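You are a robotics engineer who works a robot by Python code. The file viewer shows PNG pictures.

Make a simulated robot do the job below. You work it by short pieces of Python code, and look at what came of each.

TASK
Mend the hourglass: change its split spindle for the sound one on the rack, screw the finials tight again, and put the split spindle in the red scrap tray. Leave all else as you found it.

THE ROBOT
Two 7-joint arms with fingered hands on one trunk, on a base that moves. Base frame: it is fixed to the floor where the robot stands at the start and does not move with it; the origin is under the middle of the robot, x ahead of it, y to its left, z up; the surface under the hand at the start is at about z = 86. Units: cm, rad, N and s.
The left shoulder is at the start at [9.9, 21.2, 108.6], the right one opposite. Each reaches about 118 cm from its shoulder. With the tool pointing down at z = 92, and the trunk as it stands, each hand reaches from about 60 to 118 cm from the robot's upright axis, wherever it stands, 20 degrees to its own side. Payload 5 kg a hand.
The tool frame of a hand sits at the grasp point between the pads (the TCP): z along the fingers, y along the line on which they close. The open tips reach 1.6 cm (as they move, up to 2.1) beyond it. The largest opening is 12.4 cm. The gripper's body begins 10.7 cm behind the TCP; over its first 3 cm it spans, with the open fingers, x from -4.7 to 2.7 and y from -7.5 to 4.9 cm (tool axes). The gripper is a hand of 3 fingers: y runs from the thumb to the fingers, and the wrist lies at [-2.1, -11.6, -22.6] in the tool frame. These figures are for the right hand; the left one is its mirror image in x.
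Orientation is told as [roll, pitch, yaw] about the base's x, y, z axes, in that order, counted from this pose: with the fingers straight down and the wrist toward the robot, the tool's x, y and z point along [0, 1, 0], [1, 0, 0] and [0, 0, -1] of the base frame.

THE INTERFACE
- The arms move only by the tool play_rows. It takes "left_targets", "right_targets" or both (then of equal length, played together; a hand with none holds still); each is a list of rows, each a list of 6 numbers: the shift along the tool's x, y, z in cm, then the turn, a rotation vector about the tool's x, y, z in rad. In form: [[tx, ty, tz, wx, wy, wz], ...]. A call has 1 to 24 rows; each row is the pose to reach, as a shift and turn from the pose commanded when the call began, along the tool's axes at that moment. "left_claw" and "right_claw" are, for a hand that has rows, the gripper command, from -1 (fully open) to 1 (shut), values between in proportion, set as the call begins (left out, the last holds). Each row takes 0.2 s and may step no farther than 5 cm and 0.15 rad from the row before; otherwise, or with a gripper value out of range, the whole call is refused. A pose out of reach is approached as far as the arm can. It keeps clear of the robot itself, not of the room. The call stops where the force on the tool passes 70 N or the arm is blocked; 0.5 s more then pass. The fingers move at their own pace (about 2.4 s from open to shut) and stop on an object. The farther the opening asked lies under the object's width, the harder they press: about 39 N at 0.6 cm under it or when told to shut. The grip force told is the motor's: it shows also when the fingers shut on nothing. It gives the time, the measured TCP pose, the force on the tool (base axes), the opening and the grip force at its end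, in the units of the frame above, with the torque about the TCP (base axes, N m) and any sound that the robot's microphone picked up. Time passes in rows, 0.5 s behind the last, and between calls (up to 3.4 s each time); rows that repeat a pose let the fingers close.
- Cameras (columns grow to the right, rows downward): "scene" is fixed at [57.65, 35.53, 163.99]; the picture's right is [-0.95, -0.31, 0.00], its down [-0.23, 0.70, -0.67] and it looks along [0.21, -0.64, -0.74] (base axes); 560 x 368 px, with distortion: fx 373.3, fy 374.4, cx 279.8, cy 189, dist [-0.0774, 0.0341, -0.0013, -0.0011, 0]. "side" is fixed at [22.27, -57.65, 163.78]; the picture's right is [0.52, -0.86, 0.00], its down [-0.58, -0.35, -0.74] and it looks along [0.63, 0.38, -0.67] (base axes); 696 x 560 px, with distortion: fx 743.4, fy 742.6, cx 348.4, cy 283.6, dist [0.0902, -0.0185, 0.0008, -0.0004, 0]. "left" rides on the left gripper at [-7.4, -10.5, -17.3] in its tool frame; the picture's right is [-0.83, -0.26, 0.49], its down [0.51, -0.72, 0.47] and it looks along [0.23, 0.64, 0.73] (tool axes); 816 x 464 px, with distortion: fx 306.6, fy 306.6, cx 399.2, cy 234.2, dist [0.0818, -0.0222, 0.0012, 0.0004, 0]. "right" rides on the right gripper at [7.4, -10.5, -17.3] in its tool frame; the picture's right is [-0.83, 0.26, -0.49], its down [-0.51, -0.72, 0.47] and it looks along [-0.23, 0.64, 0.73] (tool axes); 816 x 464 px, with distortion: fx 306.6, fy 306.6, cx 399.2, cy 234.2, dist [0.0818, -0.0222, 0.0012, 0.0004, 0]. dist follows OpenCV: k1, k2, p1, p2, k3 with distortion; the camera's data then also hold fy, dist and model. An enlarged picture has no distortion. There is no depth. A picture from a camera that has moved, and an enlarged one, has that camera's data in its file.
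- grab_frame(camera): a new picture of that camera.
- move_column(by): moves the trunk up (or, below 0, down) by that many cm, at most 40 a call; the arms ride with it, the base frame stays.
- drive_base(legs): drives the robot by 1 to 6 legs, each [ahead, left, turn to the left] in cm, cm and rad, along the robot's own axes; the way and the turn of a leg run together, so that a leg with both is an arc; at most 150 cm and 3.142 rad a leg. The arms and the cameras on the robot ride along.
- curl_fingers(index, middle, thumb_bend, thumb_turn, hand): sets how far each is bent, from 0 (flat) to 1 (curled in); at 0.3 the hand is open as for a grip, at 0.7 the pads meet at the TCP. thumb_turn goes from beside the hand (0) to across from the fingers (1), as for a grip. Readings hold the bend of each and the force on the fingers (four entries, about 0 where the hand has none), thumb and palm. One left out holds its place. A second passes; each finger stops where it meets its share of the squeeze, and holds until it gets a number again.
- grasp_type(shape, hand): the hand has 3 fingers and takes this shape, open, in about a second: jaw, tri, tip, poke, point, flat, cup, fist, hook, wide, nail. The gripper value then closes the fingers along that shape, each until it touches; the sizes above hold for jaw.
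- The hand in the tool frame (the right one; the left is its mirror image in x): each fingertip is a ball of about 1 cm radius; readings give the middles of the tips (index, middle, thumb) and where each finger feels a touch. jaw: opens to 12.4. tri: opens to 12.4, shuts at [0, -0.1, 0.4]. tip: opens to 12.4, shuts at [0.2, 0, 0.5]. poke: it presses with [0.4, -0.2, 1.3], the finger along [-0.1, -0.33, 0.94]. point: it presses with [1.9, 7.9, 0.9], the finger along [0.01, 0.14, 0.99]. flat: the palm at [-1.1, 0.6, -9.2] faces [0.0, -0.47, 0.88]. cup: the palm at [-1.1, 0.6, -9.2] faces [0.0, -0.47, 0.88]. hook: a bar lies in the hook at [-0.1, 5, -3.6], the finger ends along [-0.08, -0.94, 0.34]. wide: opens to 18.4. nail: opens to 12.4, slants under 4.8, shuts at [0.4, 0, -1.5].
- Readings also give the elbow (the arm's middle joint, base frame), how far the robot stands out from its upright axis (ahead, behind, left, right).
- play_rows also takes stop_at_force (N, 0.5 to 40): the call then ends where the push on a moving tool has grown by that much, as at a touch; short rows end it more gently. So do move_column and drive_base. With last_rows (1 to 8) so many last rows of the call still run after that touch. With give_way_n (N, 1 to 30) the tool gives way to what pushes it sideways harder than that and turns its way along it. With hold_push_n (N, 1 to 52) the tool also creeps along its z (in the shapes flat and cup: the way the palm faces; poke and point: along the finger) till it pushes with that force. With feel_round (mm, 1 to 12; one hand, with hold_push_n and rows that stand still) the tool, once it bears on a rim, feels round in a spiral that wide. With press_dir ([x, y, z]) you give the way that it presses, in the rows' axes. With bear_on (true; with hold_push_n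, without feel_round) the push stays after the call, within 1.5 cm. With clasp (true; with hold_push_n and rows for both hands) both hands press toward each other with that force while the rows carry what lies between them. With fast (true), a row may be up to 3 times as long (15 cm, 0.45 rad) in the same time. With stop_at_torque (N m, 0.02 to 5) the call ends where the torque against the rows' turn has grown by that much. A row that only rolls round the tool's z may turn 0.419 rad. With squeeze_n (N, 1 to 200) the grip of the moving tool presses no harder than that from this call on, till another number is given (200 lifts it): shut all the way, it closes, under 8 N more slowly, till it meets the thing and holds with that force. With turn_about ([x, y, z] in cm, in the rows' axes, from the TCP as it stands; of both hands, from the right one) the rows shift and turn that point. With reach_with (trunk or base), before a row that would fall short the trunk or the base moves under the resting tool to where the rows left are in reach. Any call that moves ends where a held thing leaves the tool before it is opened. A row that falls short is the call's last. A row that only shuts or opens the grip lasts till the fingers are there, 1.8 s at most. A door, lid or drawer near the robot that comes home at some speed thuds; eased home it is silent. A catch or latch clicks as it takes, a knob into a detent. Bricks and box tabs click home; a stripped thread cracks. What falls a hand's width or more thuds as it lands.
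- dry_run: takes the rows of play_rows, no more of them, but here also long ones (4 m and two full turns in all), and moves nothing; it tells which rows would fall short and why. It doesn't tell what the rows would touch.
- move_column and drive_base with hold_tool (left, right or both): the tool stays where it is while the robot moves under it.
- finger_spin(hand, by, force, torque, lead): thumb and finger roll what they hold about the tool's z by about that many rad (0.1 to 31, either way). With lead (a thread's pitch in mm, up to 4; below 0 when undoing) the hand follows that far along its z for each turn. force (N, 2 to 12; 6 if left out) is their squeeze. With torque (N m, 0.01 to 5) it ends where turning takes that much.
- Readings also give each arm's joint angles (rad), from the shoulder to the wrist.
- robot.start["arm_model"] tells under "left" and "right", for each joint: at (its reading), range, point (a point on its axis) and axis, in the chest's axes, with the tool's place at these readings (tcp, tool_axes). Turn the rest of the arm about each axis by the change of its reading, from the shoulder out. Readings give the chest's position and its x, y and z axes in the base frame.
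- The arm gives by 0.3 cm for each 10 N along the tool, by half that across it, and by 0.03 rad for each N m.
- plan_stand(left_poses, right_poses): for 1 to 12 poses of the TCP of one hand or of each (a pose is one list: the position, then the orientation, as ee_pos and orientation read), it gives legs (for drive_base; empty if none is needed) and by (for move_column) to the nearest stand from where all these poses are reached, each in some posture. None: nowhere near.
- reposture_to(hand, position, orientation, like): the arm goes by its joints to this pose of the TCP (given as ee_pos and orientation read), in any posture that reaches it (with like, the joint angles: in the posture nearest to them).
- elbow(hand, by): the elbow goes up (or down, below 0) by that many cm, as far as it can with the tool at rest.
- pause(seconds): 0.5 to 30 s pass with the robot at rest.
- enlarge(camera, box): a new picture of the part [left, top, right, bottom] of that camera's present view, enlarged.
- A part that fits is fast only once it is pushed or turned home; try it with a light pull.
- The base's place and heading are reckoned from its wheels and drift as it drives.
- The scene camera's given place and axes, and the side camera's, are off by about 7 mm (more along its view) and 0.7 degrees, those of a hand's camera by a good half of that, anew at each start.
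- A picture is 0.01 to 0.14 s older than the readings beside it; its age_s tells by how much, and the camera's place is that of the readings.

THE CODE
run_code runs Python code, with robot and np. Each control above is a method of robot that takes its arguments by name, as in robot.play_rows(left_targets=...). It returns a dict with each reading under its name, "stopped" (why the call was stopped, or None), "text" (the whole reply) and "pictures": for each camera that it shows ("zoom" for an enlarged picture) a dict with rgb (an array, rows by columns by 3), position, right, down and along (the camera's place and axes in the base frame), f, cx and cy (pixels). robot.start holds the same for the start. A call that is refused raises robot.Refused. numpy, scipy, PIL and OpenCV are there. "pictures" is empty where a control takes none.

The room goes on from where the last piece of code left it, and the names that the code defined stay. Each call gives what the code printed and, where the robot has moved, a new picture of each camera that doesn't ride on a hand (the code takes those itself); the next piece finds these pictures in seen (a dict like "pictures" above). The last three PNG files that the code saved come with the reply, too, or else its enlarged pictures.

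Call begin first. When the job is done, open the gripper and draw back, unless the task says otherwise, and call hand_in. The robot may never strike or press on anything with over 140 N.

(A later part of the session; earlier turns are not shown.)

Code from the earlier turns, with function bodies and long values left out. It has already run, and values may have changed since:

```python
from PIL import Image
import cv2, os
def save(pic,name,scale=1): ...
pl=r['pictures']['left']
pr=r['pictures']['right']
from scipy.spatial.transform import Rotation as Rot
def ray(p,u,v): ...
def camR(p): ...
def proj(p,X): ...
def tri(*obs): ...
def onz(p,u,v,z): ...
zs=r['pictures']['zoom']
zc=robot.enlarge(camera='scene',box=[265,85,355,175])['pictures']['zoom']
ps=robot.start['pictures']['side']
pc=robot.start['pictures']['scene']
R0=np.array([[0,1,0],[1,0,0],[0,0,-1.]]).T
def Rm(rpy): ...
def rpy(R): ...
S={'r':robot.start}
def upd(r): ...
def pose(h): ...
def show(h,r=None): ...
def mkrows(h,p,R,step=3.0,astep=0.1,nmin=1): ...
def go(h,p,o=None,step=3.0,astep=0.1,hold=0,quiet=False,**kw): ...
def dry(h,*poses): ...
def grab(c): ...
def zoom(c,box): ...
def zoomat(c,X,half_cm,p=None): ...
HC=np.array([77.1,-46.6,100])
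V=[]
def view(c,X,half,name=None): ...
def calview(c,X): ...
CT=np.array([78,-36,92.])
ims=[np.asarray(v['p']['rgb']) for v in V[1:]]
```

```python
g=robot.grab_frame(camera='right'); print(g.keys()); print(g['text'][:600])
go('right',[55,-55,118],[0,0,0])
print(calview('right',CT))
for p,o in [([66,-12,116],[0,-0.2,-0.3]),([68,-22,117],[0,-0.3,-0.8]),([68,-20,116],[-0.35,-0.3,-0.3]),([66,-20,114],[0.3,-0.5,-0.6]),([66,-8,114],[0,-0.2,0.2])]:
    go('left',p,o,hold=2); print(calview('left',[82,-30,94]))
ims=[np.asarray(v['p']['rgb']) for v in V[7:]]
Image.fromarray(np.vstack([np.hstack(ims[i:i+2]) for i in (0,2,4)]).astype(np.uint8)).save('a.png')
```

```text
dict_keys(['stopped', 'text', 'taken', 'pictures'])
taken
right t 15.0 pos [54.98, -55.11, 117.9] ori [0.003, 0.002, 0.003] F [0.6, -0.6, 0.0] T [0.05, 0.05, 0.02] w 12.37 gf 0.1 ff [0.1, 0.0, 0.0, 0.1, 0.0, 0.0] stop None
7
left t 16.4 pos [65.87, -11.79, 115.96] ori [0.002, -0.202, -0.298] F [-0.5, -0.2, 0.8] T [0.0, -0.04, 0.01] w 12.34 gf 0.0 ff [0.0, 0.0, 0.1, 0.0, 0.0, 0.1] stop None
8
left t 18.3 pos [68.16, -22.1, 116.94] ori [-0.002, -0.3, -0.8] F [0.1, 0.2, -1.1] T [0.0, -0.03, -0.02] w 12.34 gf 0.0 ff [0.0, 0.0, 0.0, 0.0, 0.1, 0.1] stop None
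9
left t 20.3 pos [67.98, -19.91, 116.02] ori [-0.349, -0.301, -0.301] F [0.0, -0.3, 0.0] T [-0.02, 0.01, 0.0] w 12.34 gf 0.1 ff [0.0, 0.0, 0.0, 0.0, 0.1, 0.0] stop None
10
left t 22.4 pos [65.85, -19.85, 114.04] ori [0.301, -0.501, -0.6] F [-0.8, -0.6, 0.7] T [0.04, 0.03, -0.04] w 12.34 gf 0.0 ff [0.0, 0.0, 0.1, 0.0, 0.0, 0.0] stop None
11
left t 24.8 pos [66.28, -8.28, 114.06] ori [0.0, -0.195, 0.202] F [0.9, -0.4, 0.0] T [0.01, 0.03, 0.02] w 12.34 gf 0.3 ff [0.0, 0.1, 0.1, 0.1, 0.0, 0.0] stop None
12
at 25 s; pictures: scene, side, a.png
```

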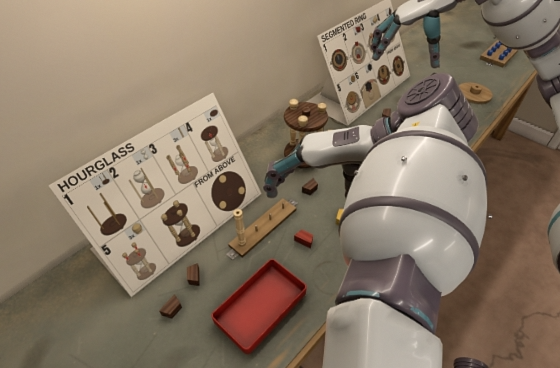

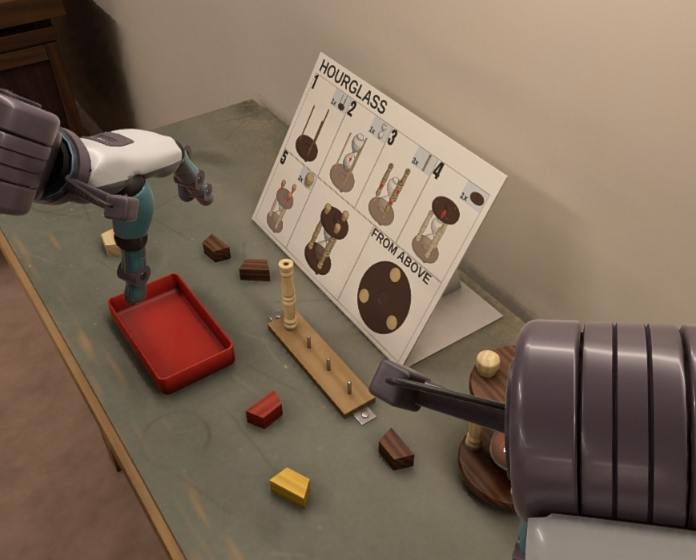

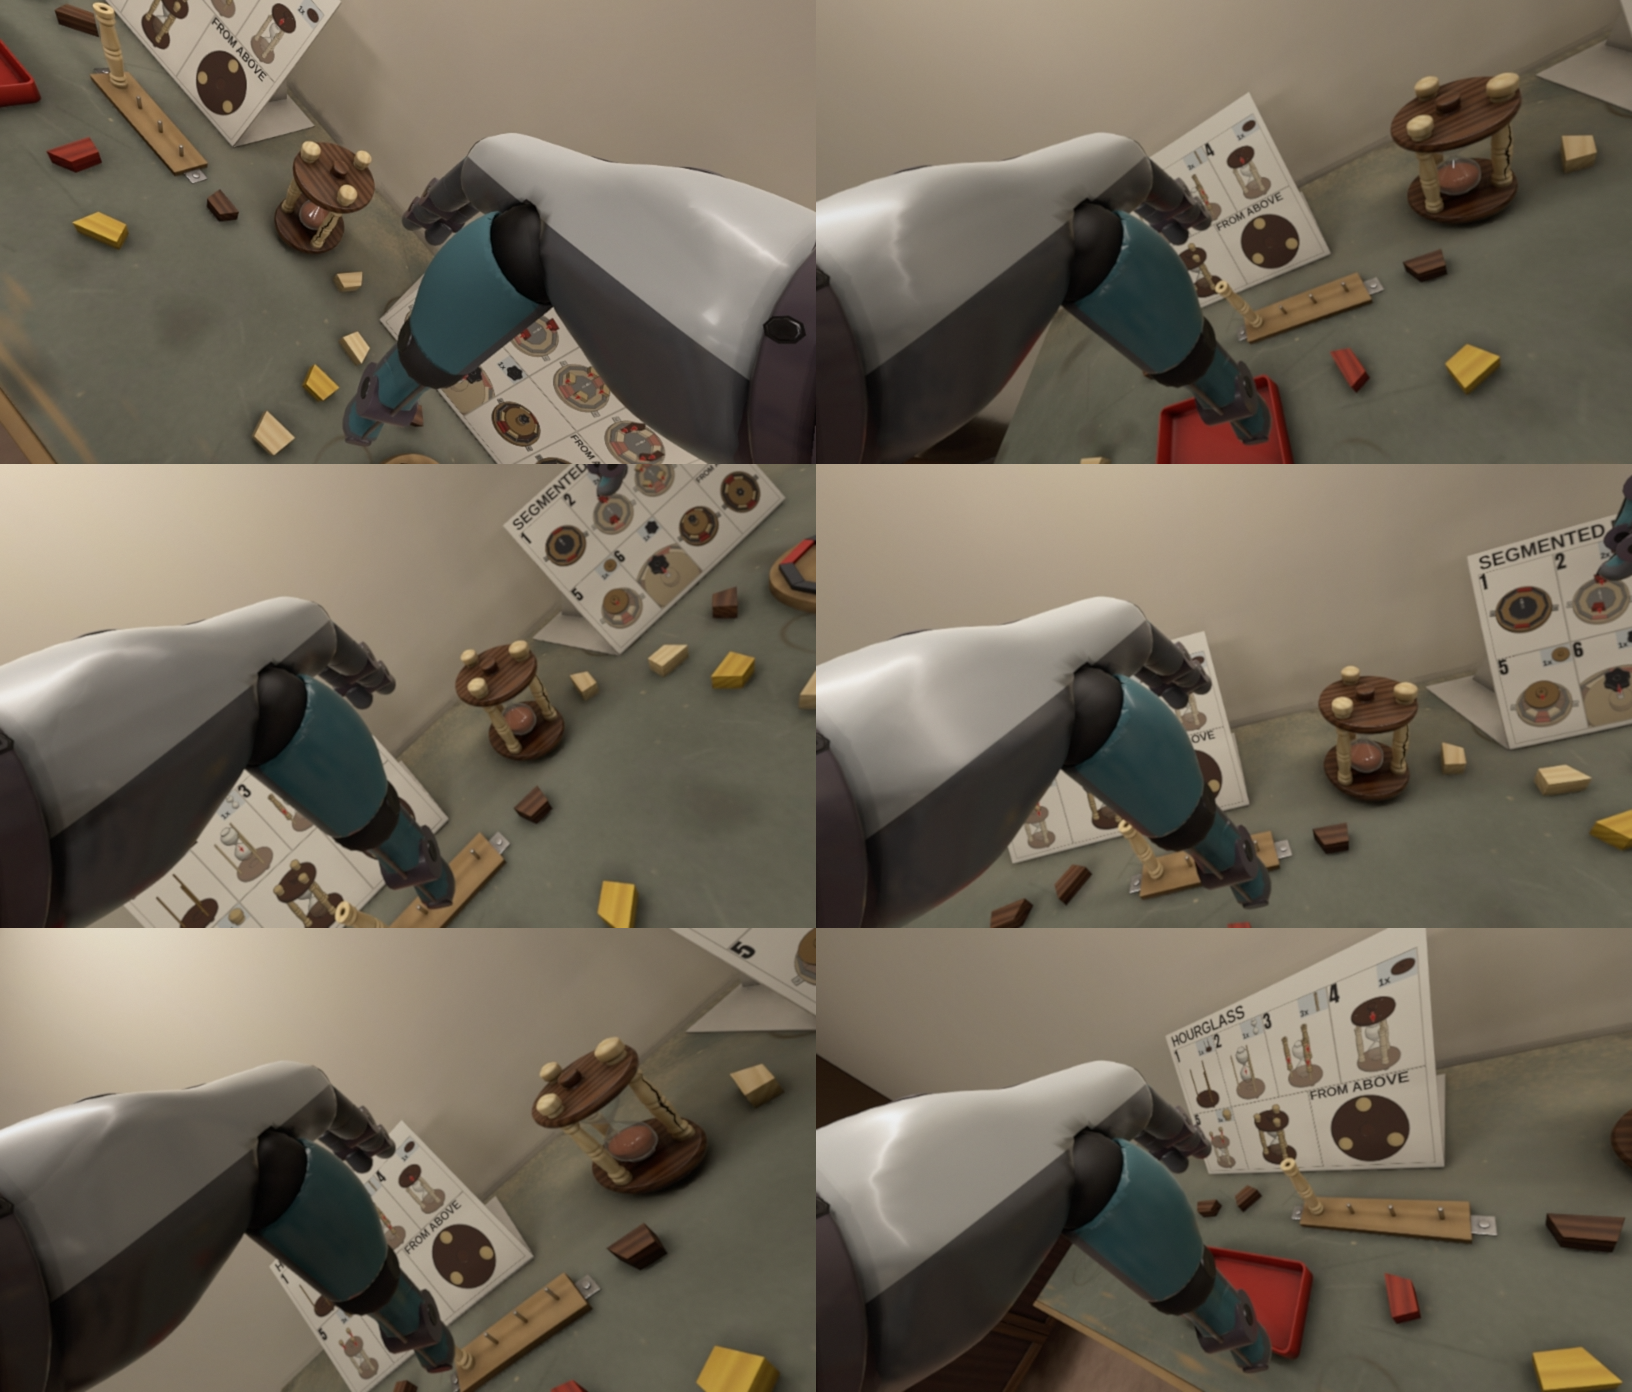

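```python
from scipy.optimize import least_squares
allv=[]
for v in V:
    allv.append((v['c'],v['p'])); allv.append((v['c'],v['z']))
allv+= [('right',pr),('left',pl)]
sd1=zoom('side',[240,40,520,380]); sc1=zoom('scene',[40,80,270,300]); sd2=zoom('side',[100,230,450,540]); sc2=zoom('scene',[140,170,340,360]); sc3=zoom('scene',[300,0,420,130])
allv+=[('side',sd1),('scene',sc1),('side',sd2),('scene',sc2),('side',ps),('scene',pc),('scene',sc3)]
def gray(p): return cv2.cvtColor(np.asarray(p['rgb']).astype(np.uint8),cv2.COLOR_RGB2GRAY).astype(np.float32)
def warp(p,O,e1,e2,n1,n2,res,color=False):
    a,b=np.meshgrid(np.arange(n1)*res,np.arange(n2)*res)
    X=O+a[...,None]*e1+b[...,None]*e2
    c=(X.reshape(-1,3)-np.array(p['position']))@camR(p)
    x=c[:,0]/c[:,2];y=c[:,1]/c[:,2];r2=x*x+y*y
    bad=(c[:,2]<1)|(r2>3)
    if 'dist' in p:
        k1,k2,p1,p2,k3=p['dist'];f=1+k1*r2+k2*r2*r2
        x,y=x*f+2*p1*x*y+p2*(r2+2*x*x),y*f+p1*(r2+2*y*y)+2*p2*x*y
    u=p['f']*x+p['cx'];v=p.get('fy',p['f'])*y+p['cy'];u[bad]=-100
    src=np.asarray(p['rgb']).astype(np.uint8) if color else gray(p)
    return cv2.remap(src,u.reshape(n2,n1).astype(np.float32),v.reshape(n2,n1).astype(np.float32),cv2.INTER_CUBIC,borderValue=0)
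def tracks_on(O,e1,e2,L1,L2,res,refs,hw=14,sr=18,thr=0.85,nf=120,q=0.02):
    n1,n2=int(L1/res),int(L2/res)
    W=[cv2.GaussianBlur(warp(p,O,e1,e2,n1,n2,res),(0,0),1.2) for c,p in allv]
    T=[]
    for ref in refs:
        pts=cv2.goodFeaturesToTrack(W[ref],nf,q,14,blockSize=9)
        for x,y in pts[:,0].astype(int):
            m=hw+sr
            if x<m or y<m or x>=n1-m-1 or y>=n2-m-1: continue
            t=W[ref][y-hw:y+hw+1,x-hw:x+hw+1]
            if t.min()<3: continue
            ob=[]
            for i,w in enumerate(W):
                s=w[y-m:y+m+1,x-m:x+m+1]
                M=cv2.matchTemplate(s,t,cv2.TM_CCOEFF_NORMED)
                _,mx,_,(a,b)=cv2.minMaxLoc(M)
                if mx<thr or a in(0,2*sr) or b in (0,2*sr): continue
                if s[b:b+2*hw+1,a:a+2*hw+1].min()<3: continue
                N=M[b-1:b+2,a-1:a+2]
                H=np.array([[N[1,0]-2*N[1,1]+N[1,2],(N[2,2]+N[0,0]-N[0,2]-N[2,0])/4],[0,N[0,1]-2*N[1,1]+N[2,1]]]);H[1,0]=H[0,1]
                if np.linalg.eigvalsh(-H).min()<0.006: continue
                dd=-np.linalg.solve(H,[(N[1,2]-N[1,0])/2,(N[2,1]-N[0,1])/2])
                X=O+(x+a-sr+dd[0])*res*e1+(y+b-sr+dd[1])*res*e2
                ob.append((i,)+tuple(proj(allv[i][1],X)[0]))
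            if len(ob)>=6: T.append(ob)
    return T,W
A_=np.array([115.51,3.34,112.04]);B_=np.array([98.06,-34.69,111.97]);C_=np.array([84.52,-28.82,86.])
e1=(B_-A_)/np.linalg.norm(B_-A_);e2=C_-B_;e2-=e1*(e2@e1);e2/=np.linalg.norm(e2)
import time;t0=time.time()
nV=len(V)
T1,W1=tracks_on(A_-2*e1-2*e2,e1,e2,46,34,0.08,[2*nV+2])
T2,W2=tracks_on(np.array([95,0,86.]),np.array([0,-1,0.]),np.array([-1,0,0.]),70,50,0.08,[2*nV+4,1,15],thr=0.8,nf=250,q=0.0005)
print(len(T1),len(T2),time.time()-t0)
print(np.bincount([o[0] for t in T1 for o in t],minlength=len(allv)));print(np.bincount([o[0] for t in T2 for o in t],minlength=len(allv)))
```

```text
107 180 10.105455160140991
[ 21   0   4   4   0   2  60  13  44   4  50   2  48   2   0   0  45  46  22   5  12   9  45  38 103  99  21  86 107 107  26  41 107 106   0]
[140  92 115  88  82  53 129  86 103  91  55  33  95  84 144 142  37  22  18  18  23  15  46  21  37  24  96  43  26  27  89  22 132  19  10]
at 25 s; pictures: 058_zoom.png, 059_zoom.png, 060_zoom.png
```

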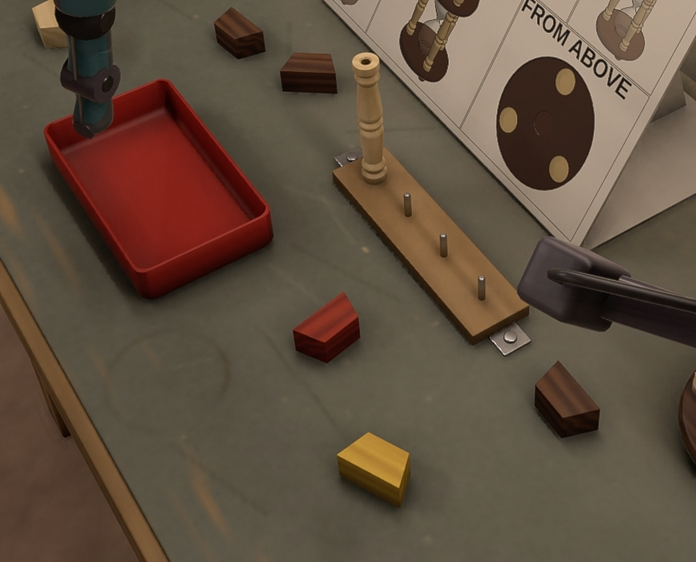

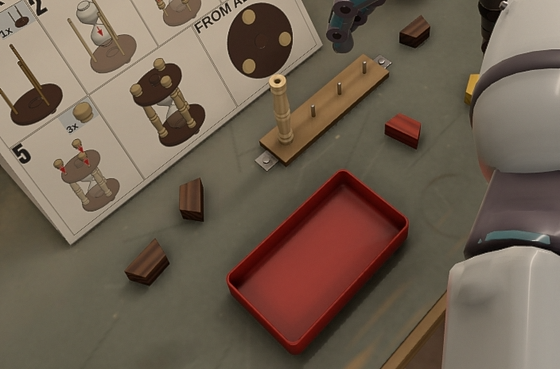

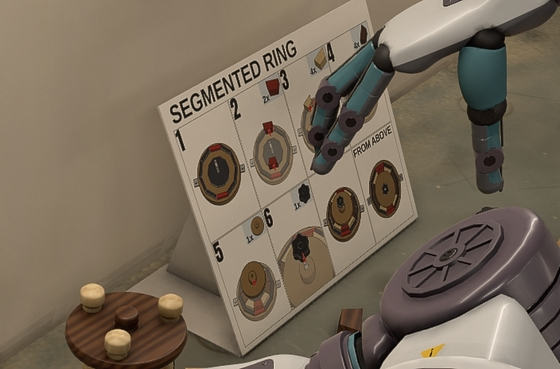

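```python
cams=['right','left','side','scene']
def norm_xy(p,u,v):
    o,d=ray(p,u,v);c=camR(p).T@d;return c/np.linalg.norm(c)
TR=T1+T2
# view groups (same pose)
grp=[];keys={}
for c,p in allv:
    k=(c,)+tuple(np.round(p['position'],0)); grp.append(keys.setdefault(k,len(keys)))
grp=np.array(grp);NG=len(keys)
oi=np.array([o[0] for t in TR for o in t]);ti=np.array([j for j,t in enumerate(TR) for o in t])
dc=np.array([norm_xy(allv[o[0]][1],o[1],o[2]) for t in TR for o in t])
PR=np.array([camR(p) for c,p in allv]);PP=np.array([p['position'] for c,p in allv]);ci=np.array([cams.index(c) for c,p in allv])
def solve(x,w):
    xc=x[:24].reshape(4,6);xg=x[24:].reshape(NG,6)
    dR=Rot.from_rotvec(xc[ci,3:]+xg[grp,3:]).as_matrix()
    R=PR@dR;P=PP+np.einsum('nij,nj->ni',PR,xc[ci,:3]+xg[grp,:3])
    d=np.einsum('nij,nj->ni',R[oi],dc);M=(np.eye(3)-d[:,:,None]*d[:,None,:])
    A=np.zeros((len(TR),3,3));b=np.zeros((len(TR),3))
    np.add.at(A,ti,M*w[:,None,None]);np.add.at(b,ti,np.einsum('nij,nj->ni',M,P[oi])*w[:,None])
    X=np.linalg.solve(A+1e-9*np.eye(3),b[...,None])[...,0]
    return X,np.einsum('nij,nj->ni',M,X[ti]-P[oi])
sig=np.r_[np.tile([.25]*3+[.004]*3,2),np.tile([.6]*3+[.008]*3,2),np.tile([.03]*3+[.001]*3,NG)]
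x=np.zeros(24+6*NG);w=np.ones(len(oi))
for it,s in enumerate([0.5,0.3,0.15,0.08,0.05,0.04,0.04]):
    for k in range(4):
        X,e=solve(x,w);en=np.linalg.norm(e,axis=1);w=1/(1+(en/s)**2)**2
    x=least_squares(lambda x:np.r_[(solve(x,w)[1]*np.sqrt(w)[:,None]).ravel()/0.06,x/sig],x,x_scale=sig,max_nfev=4).x
    print(it,np.median(en),np.mean(en<0.08))
np.set_printoptions(precision=4)
print(x[:24].reshape(4,6));print(x[24:].reshape(NG,6))
np.set_printoptions(precision=2)
X,e=solve(x,w);good=np.bincount(ti,w)>5
Xt=X[len(T1):][good[len(T1):]];print(np.percentile(Xt[:,2],[5,25,50,75,95]))
```

```text
0 0.19175611715118246 0.17081447963800905
1 0.056213316243641856 0.6719457013574661
2 0.030300062732863384 0.8846153846153846
3 0.027862612273114415 0.8829185520361991
4 0.02599842826800264 0.872737556561086
5 0.025148450667741143 0.8605769230769231
6 0.025262096457011163 0.8523755656108597
[[ 0.303   0.0884  0.2356 -0.0019 -0.0024  0.0067]
 [-0.1125  0.2205  0.2229  0.0043  0.0066  0.    ]
 [ 0.1426 -0.4499  0.4996  0.005  -0.0033  0.0014]
 [-0.1256  0.059   0.2206 -0.0002 -0.0063  0.0084]]
[[-0.0227  0.0105  0.0237 -0.0008 -0.0006 -0.0008]
 [ 0.0123 -0.0078  0.0102 -0.0007  0.0017  0.0031]
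 [-0.0209  0.0148  0.005  -0.0004 -0.0019 -0.002 ]
 [-0.0111 -0.0001  0.017   0.0002 -0.0011  0.0004]
 [-0.0019 -0.0091  0.013   0.0005 -0.     -0.0011]
 [ 0.0008  0.014  -0.0462 -0.0003 -0.0015 -0.0007]
 [ 0.0024 -0.0033  0.0225 -0.001   0.0003  0.0011]
 [ 0.0567 -0.0212 -0.0239  0.0021  0.0037  0.001 ]
 [ 0.0133  0.0151 -0.0016 -0.001   0.0007  0.0002]
 [-0.006  -0.0094  0.0142  0.0009  0.      0.0004]
 [-0.0146  0.0087  0.0028  0.0001 -0.0004  0.0005]
 [-0.0047 -0.0022 -0.0221 -0.0001  0.0003 -0.0007]
 [-0.0112  0.0034 -0.0178  0.0003 -0.0007 -0.0006]
 [ 0.0104 -0.009   0.01    0.0004 -0.0002 -0.0003]
 [ 0.0004 -0.0011  0.0012  0.0001 -0.0001  0.    ]
 [-0.0003  0.0001  0.0006 -0.     -0.0001  0.0001]]
[86.05 86.1  86.98 88.04 88.45]
at 25 s; pictures: none, as the robot has not moved
```

```python
XC=x[:24].reshape(4,6).copy();XG=x[24:].reshape(NG,6).copy()
def fix(p,c,g=None):
    if p.get('fixed'): return p
    q=dict(p);R=camR(p);k=XC[cams.index(c)]+(0 if g is None else XG[g])
    q['position']=np.array(p['position'])+R@k[:3];R=R@Rot.from_rotvec(k[3:]).as_matrix()
    q['right'],q['down'],q['along']=R.T;q['fixed']=True;return q
FV=[fix(p,c,grp[i]) for i,(c,p) in enumerate(allv)]
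def grab(c): return fix(robot.grab_frame(camera=c)['pictures'][c],c)
def zoom(c,box): return fix(robot.enlarge(camera=c,box=[int(round(b)) for b in box])['pictures']['zoom'],c)
zs=fix(zs,'side');zc=fix(zc,'scene')
print('A',tri((zs,246,108),(zc,250,140),(FV[1],324,123)))
print('B',tri((zs,451,98),(zc,212,70),(FV[1],495,136)))
print('C',tri((zs,394,243),(zc,328,86),(FV[1],441,266)))
print('knob',tri((zs,362,154),(zc,263,102),(FV[1],421,179)))
for i in range(3):
    upd(robot.pause(seconds=0.5)); show('left'); show('right')
```

```text
A (array([ 77.39, -41.88, 103.81]), [0.03, 0.1, 0.07])
B (array([ 81.85, -48.46, 103.86]), [0.04, 0.04, 0.02])
C (array([ 73.99, -49.04, 103.86]), [0.05, 0.1, 0.05])
knob (array([ 77.73, -46.5 , 103.48]), [0.06, 0.05, 0.03])
left t 25.3 pos [66.25, -8.27, 114.08] ori [0.002, -0.195, 0.201] F [0.5, -1.1, 0.9] T [0.02, 0.0, -0.02] w 12.34 gf 0.0 ff [0.0, 0.0, 0.0, 0.0, 0.0, 0.0] stop None
right t 25.3 pos [55.1, -55.01, 117.99] ori [0.001, 0.003, 0.002] F [-0.7, -0.1, 0.3] T [-0.02, 0.08, -0.02] w 12.37 gf 0.0 ff [0.0, 0.0, 0.0, 0.0, 0.0, 0.0] stop None
left t 25.8 pos [66.24, -8.27, 114.09] ori [0.002, -0.195, 0.201] F [0.2, 0.0, -0.1] T [0.01, 0.01, 0.02] w 12.34 gf 0.0 ff [0.0, 0.0, 0.0, 0.0, 0.1, 0.0] stop None
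right t 25.8 pos [55.09, -55.0, 118.0] ori [0.001, 0.001, 0.002] F [-1.1, 0.3, -0.2] T [0.0, 0.01, -0.01] w 12.37 gf 0.0 ff [0.1, 0.1, 0.0, 0.0, 0.0, 0.0] stop None
left t 26.3 pos [66.23, -8.26, 114.09] ori [0.002, -0.195, 0.201] F [-0.4, -0.1, -0.1] T [0.01, 0.02, 0.0] w 12.34 gf 0.1 ff [0.1, 0.0, 0.0, 0.1, 0.0, 0.0] stop None
right t 26.3 pos [55.08, -55.0, 118.0] ori [0.001, 0.001, 0.002] F [0.2, -0.3, 0.5] T [-0.03, -0.01, -0.02] w 12.37 gf 0.1 ff [0.0, 0.0, 0.1, 0.0, 0.0, 0.1] stop None
at 26 s; pictures: scene, side
```

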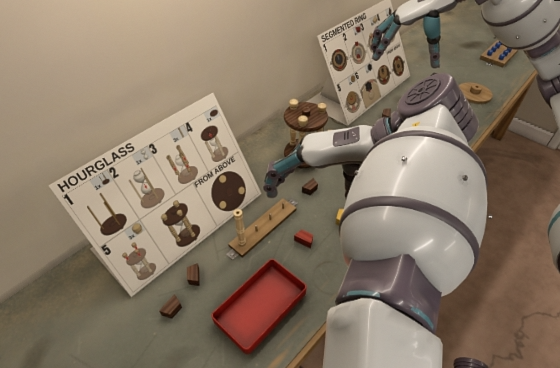

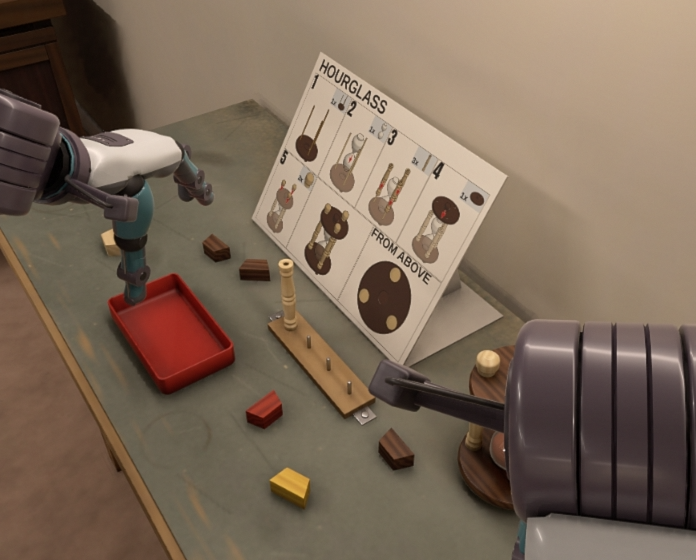

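```python
def Rside(h,phi):
    h,phi=np.radians([h,phi])
    z=np.array([np.cos(h)*np.cos(phi),np.sin(h)*np.cos(phi),-np.sin(phi)]);y=np.array([-np.sin(h),np.cos(h),0])
    return np.c_[np.cross(y,z),y,z]
def goto(h,p,o=None,tol=0.04,n=3,**kw):
    p0,Ra=pose(h);R=Ra if o is None else (o if np.ndim(o)==2 else Rm(o))
    r=go(h,p,R,hold=2,quiet=True,**kw)
    for i in range(n):
        if r['stopped']: break
        p1,R1=pose(h);e=np.linalg.norm(p1-np.array(p));a=Rot.from_matrix(R1.T@R).magnitude()
        if (e<tol and a<0.004) or e>1.5: break
        r=go(h,p,R,hold=3,quiet=True)
    show(h);return r
r=upd(robot.grasp_type(shape='poke',hand='left'));print(r['left_fingertips'],r['left_bend'])
r=upd(robot.grasp_type(shape='tip',hand='right'));print(r['right_fingertips'],r['right_bend'],r['right_gripper_width'])
RL=Rside(-55,42);print(rpy(RL))
dry('left',([62,-22,110],RL),([64,-34,104],RL),([70,-42.5,92],RL),([72.5,-43.5,89],RL))
save(grab('left'),'a.png');save(grab('right'),'b.png')
```

```text
[[-0.35, 0.67, 0.46], [1.32, -0.26, -5.38], [-1.48, 0.04, -4.52]] [0.69, 0.91, 1.0, 0.92]
[[0.07, 6.74, 0.5], [-1.34, -0.41, -5.45], [-0.01, -7.15, 0.18]] [0.32, 0.92, 0.3, 0.97] 11.9
[-0.84  0.    0.61]
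every row is in reach
left fingertips at the last pose, as now bent (base frame): [[72.8, -43.9, 89.2], [69.1, -39.5, 91.9], [70.3, -41.1, 93.1]]
at 29 s; pictures: scene, side, a.png, b.png
```

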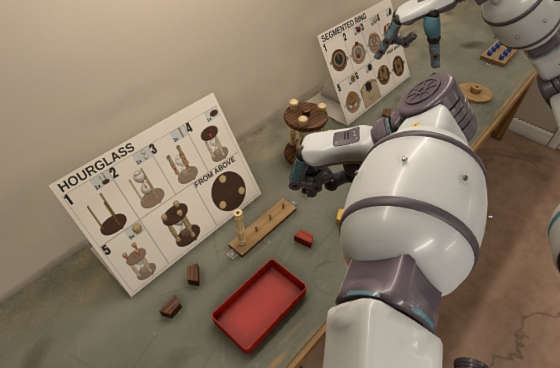

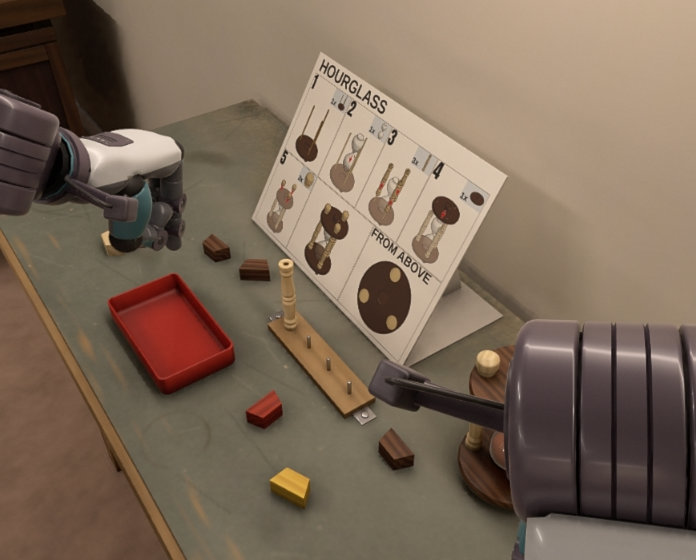

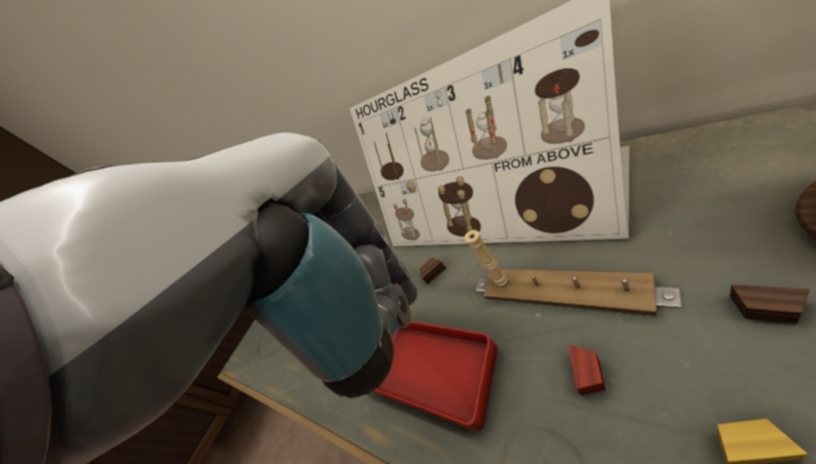

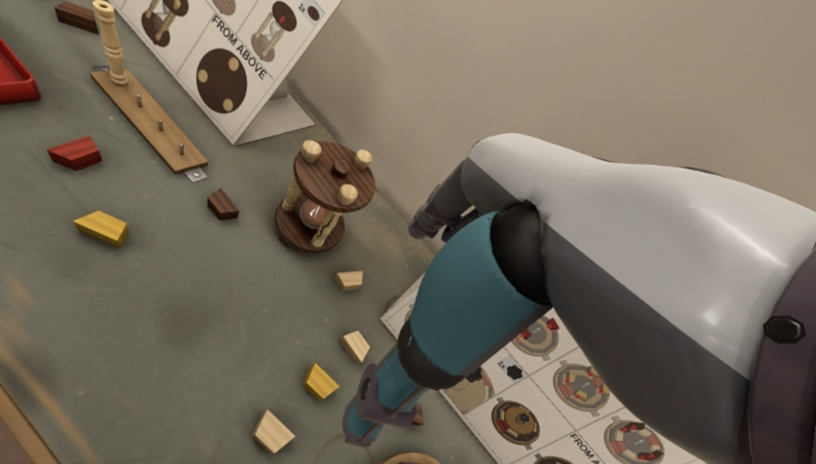

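```python
go('right',[58,-58,120],[0,0,0.2])
go('left',[62,-22,110],RL)
goto('left',[67,-39,95],RL)
print(S['r']['left_joint angles'],S['r']['left_elbow'])
p=grab('left');save(p,'a.png')
zl1=zoomat('left',[77.7,-46.5,96],13,p);save(zl1,'b.png',1.5)
zl2=zoomat('left',[77.7,-46.5,101.5],4.5,p);save(zl2,'c.png',1.5)
```

```text
right t 29.8 pos [58.12, -57.91, 120.03] ori [0.0, 0.005, 0.198] F [-1.0, -0.1, -0.1] T [-0.01, -0.03, -0.03] w 11.9 gf 0.1 ff [0.0, 0.0, 0.0, 0.1, 0.1, 0.0] stop None
left t 32.2 pos [61.86, -21.93, 110.0] ori [-0.841, 0.0, 0.606] F [-0.6, -1.1, 0.3] T [0.02, 0.02, 0.02] w 0.0 gf 0.2 ff [0.0, 0.0, 0.1, 0.0, 0.0, 0.0] stop None
left t 37.1 pos [67.0, -38.89, 94.96] ori [-0.838, -0.001, 0.612] F [0.1, 0.0, -0.5] T [-0.02, 0.01, 0.0] w 0.0 gf 0.0 ff [0.0, 0.1, 0.0, 0.0, 0.0, 0.0] stop None
[2.197, -0.106, -1.588, 1.773, 0.569, -1.682, 2.737] [57.01, 12.54, 109.27]
at 37 s; pictures: scene, side, a.png, b.png, c.png
```

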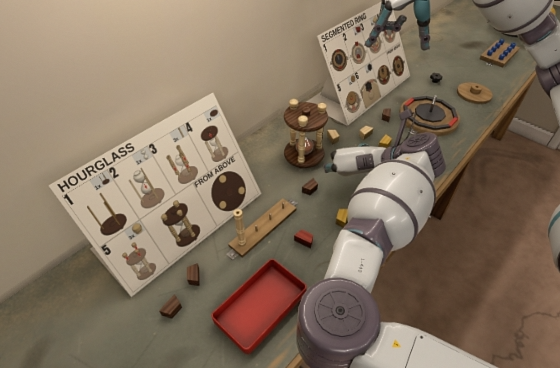

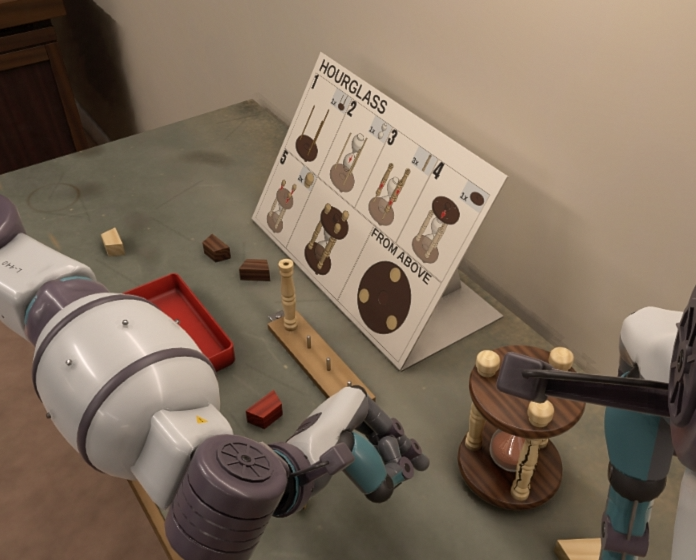

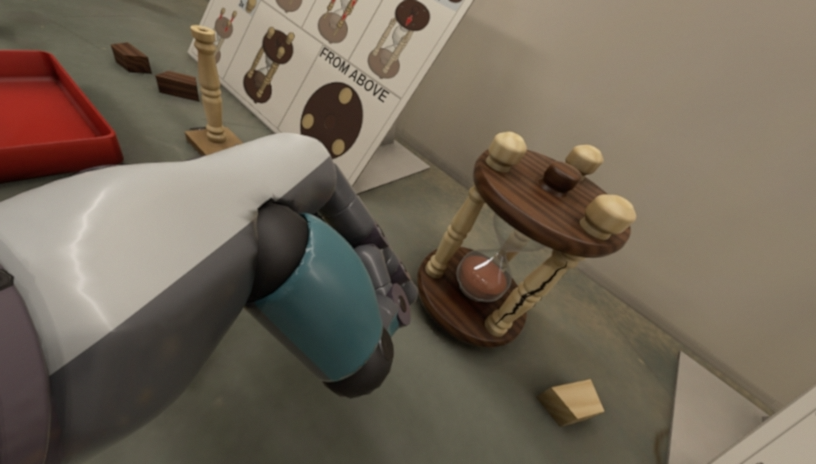

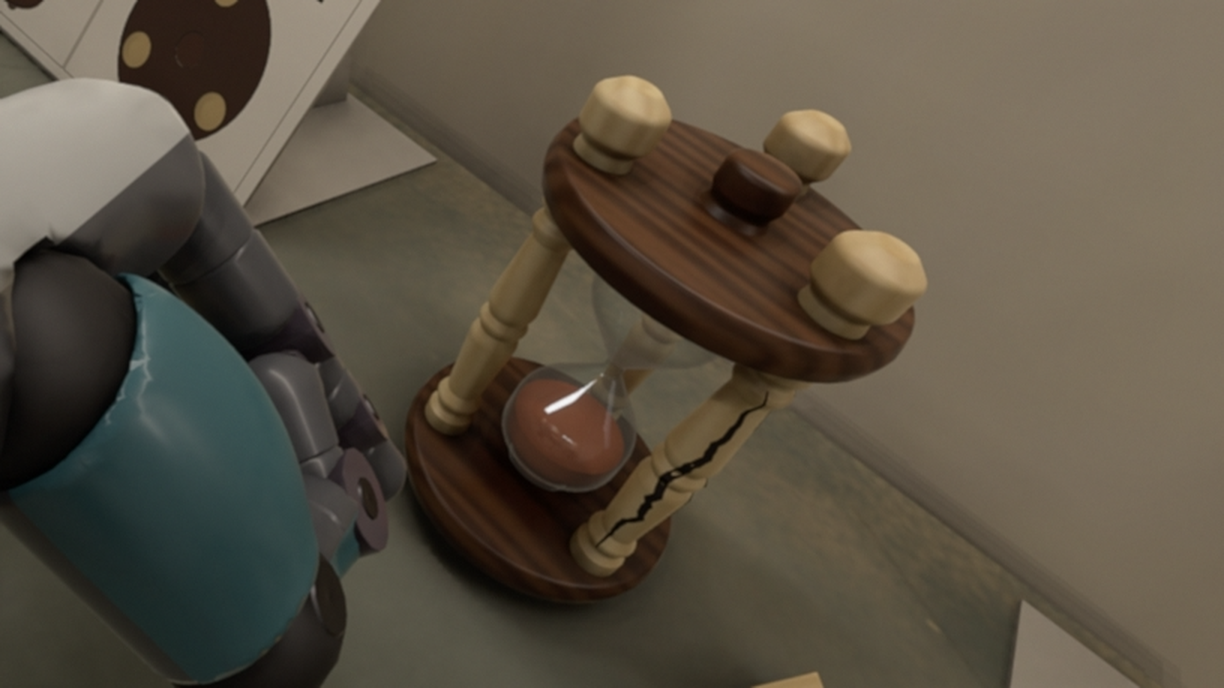

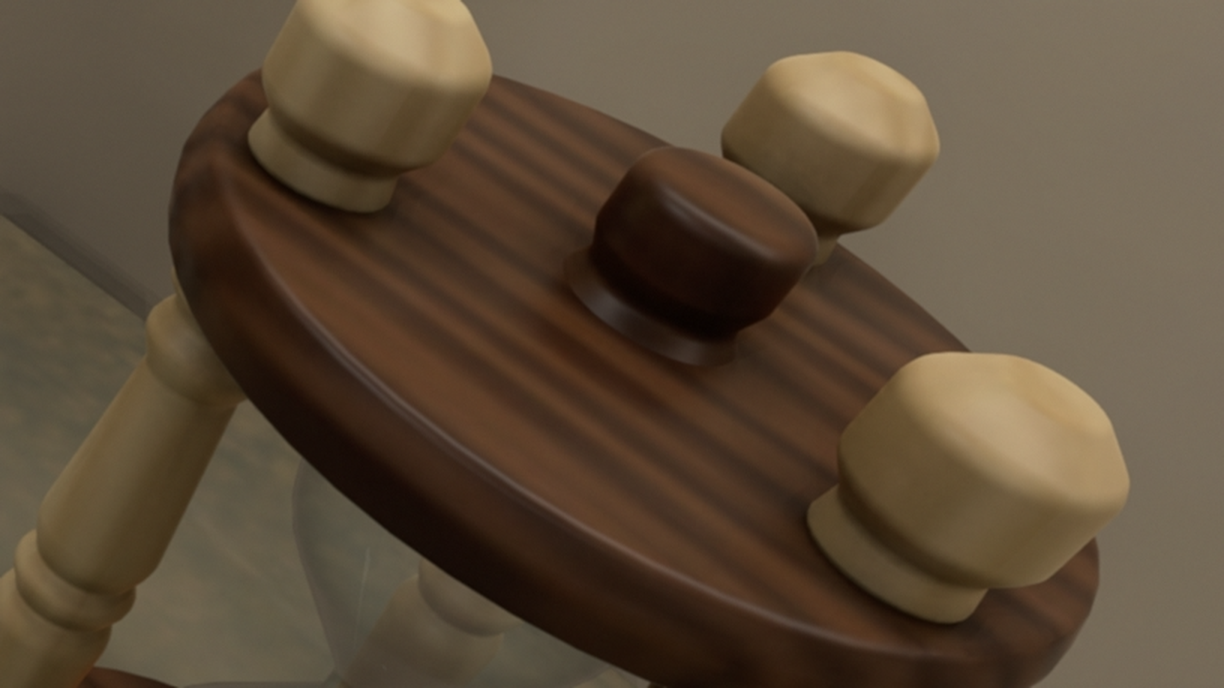

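```python
from PIL import ImageDraw
def elev(p,xy,z0,z1,hw,res=0.01,grid=1.0,gain=1.3):
    xy=np.array(xy[:2],float);d=xy-np.array(p['position'][:2]);d/=np.linalg.norm(d)
    e1=np.array([d[1],-d[0],0]);O=np.r_[xy,z1]-hw*e1
    im=warp(p,O,e1,np.array([0,0,-1.]),int(2*hw/res),int((z1-z0)/res),res,True)
    im=Image.fromarray(np.clip(im*gain,0,255).astype(np.uint8));D=ImageDraw.Draw(im)
    for z in np.arange(np.ceil(z0/grid)*grid,z1,grid):
        y=(z1-z)/res;D.line([0,y,14,y],fill=(0,255,255));D.line([hw/res-4,y,hw/res+4,y],fill=(0,255,255));D.text((16,y-5),'%.1f'%z,fill=(0,255,255))
    for a in np.arange(-np.floor(hw/grid)*grid,hw,grid):
        x_=(a+hw)/res
        for y in range(0,im.height,12): D.line([x_,y,x_,y+2],fill=(255,0,0) if abs(a)<1e-6 else (0,255,255))
    D.text((im.width-150,2),'right=(%.2f,%.2f)'%(e1[0],e1[1]),fill=(255,255,255))
    return im
def tile(ims,name,vert=False):
    if vert:
        o=Image.new('RGB',(max(i.width for i in ims),sum(i.height for i in ims)));y=0
        for i in ims:o.paste(i,(0,y));y+=i.height
    else:
        o=Image.new('RGB',(sum(i.width for i in ims),max(i.height for i in ims)));x_=0
        for i in ims:o.paste(i,(x_,0));x_+=i.width
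    if name:o.save(name)
    return o
FA,FB,FC=np.array([77.39,-41.88]),np.array([81.85,-48.46]),np.array([73.99,-49.04]);KN=np.array([77.74,-46.47])
tile([elev(zl2,q,100,105,2) for q in (FA,KN,FB,FC)],'a.png')
tile([elev(zl1,FA,85,105,3,0.022),elev(zl1,KN,85,105,7.5,0.022),elev(zl1,FC,85,105,3,0.022)],'b.png')
def plan(p,xy,z,hw,res=0.02,gain=1.3,marks=()):
    O=np.array([xy[0]+hw,xy[1]+hw,z]);n=int(2*hw/res)
    im=warp(p,O,np.array([0,-1.,0]),np.array([-1.,0,0]),n,n,res,True)
    im=Image.fromarray(np.clip(im*gain,0,255).astype(np.uint8));D=ImageDraw.Draw(im)
    for m in marks:
        u,v=(O[1]-m[1])/res,(O[0]-m[0])/res;r_=m[2]/res
        for a in np.arange(0,6.28,max(0.03,5/max(r_,1))): D.point((u+r_*np.cos(a),v+r_*np.sin(a)),fill=(0,255,255))
        D.line([u-3,v,u+3,v],fill=(255,0,0));D.line([u,v-3,u,v+3],fill=(255,0,0))
    return im
mk=[(*KN,6.1),(*FA,.9),(*FB,.9),(*FC,.9)]
tile([plan(zl2,KN,101.4,7.5,0.028,marks=mk),plan(zs,KN,101.4,7.5,0.028,marks=mk),plan(zc,KN,101.4,7.5,0.028,marks=mk)],'c.png')
```

```text
at 37 s; pictures: a.png, b.png, c.png
```

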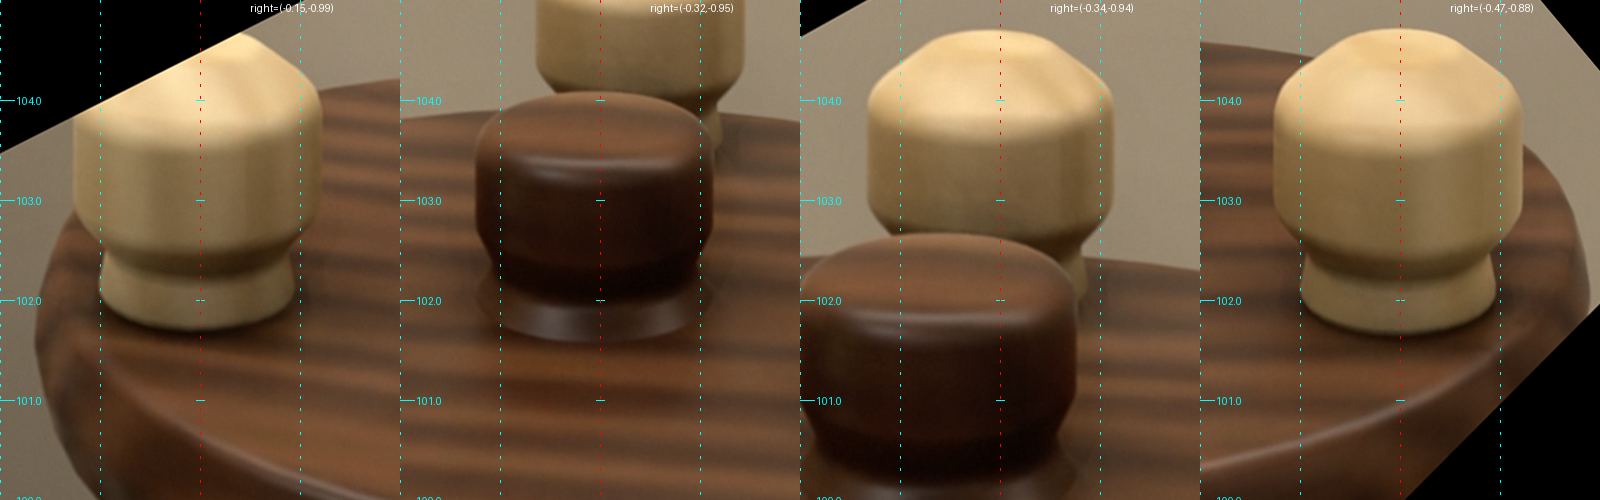

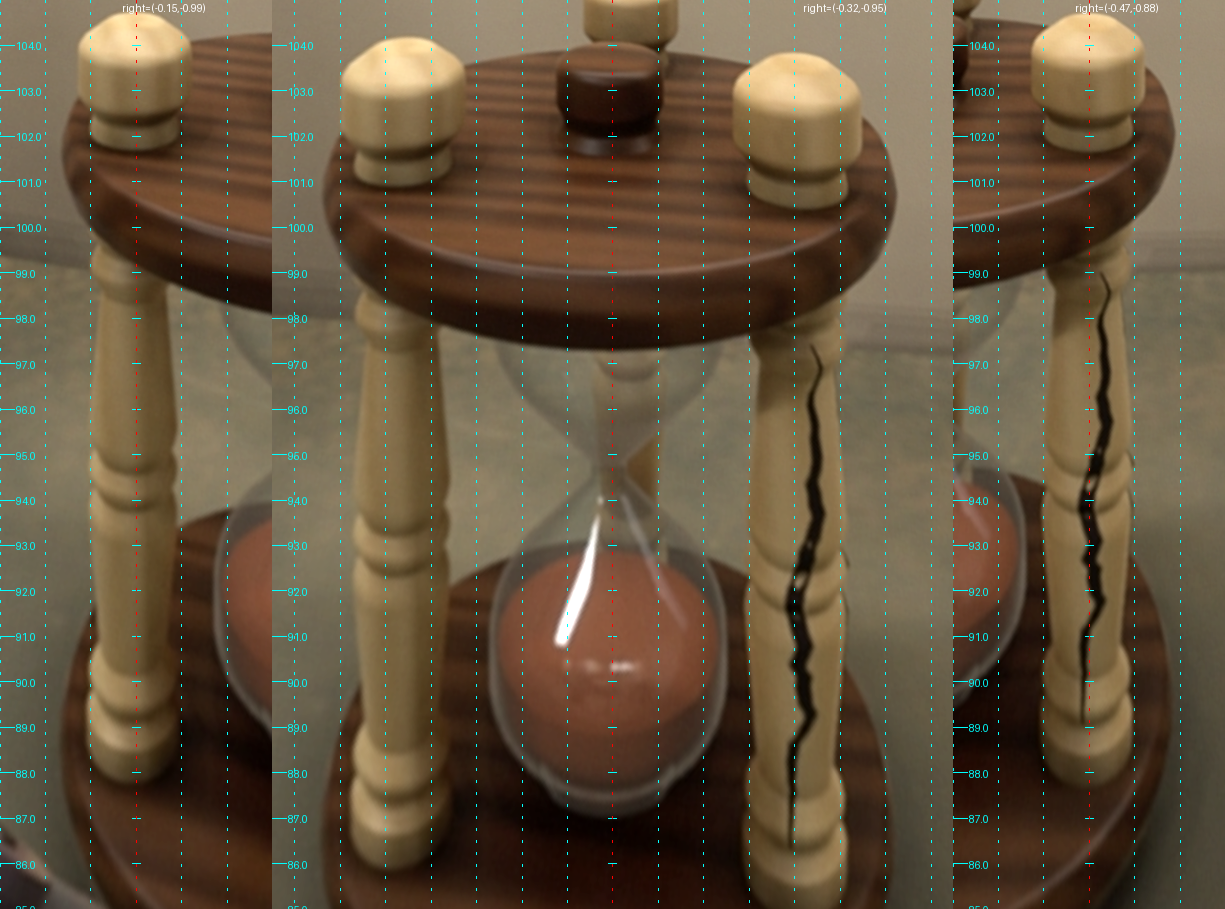

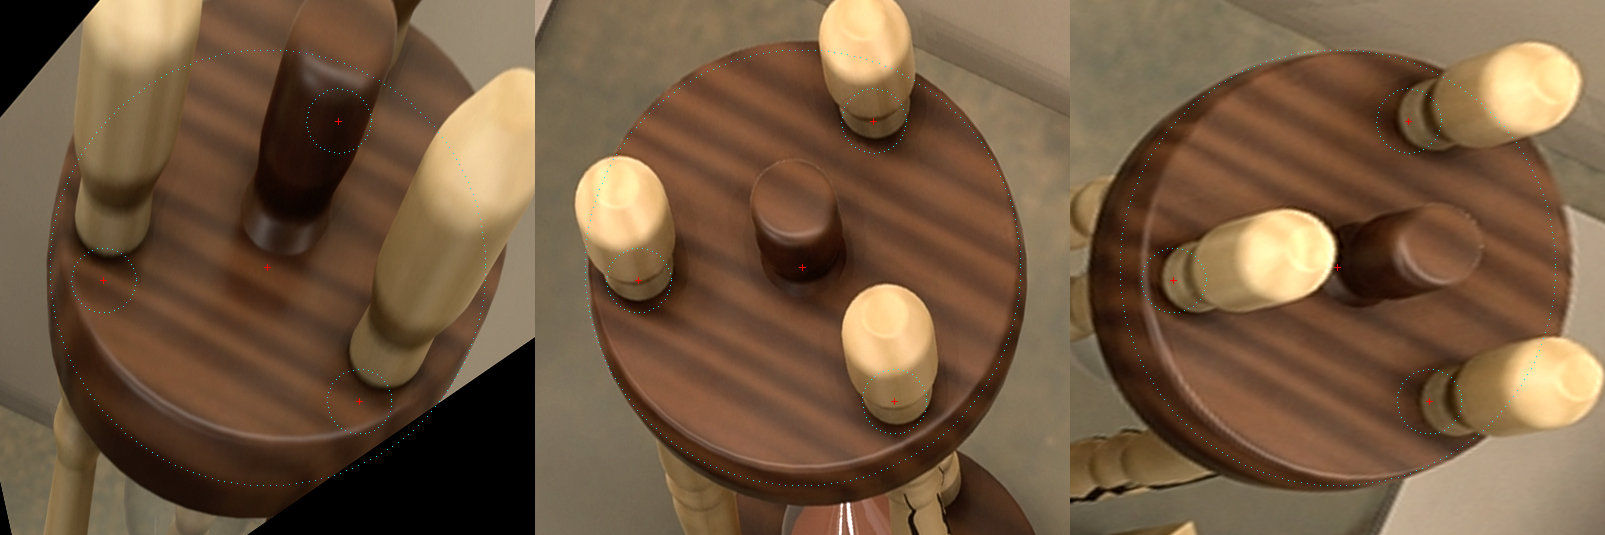

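```python
tipL=np.array([-0.35,0.67,0.46])
PB=np.array([73.25,-44.28,89.6])
goto('left',PB+[0,0,1.5]-RL@tipL,RL,step=1.5)
p=grab('left');save(p,'a.png')
save(zoomat('scene',[75,-44,92],9),'b.png',1.5)
save(zoomat('side',[75,-44,92],9),'c.png')
print(S['r']['left_joint angles'],S['r']['left_elbow'])
```

```text
left t 41.6 pos [72.36, -44.33, 91.05] ori [-0.84, -0.004, 0.617] F [0.5, -0.7, 0.6] T [0.01, 0.03, 0.04] w 0.0 gf 0.0 ff [0.1, 0.0, 0.0, 0.0, 0.0, 0.1] stop None
[2.093, -0.204, -1.574, 1.522, 0.457, -1.573, 2.628] [55.84, 8.0, 104.25]
at 42 s; pictures: scene, side, a.png, b.png, c.png
```

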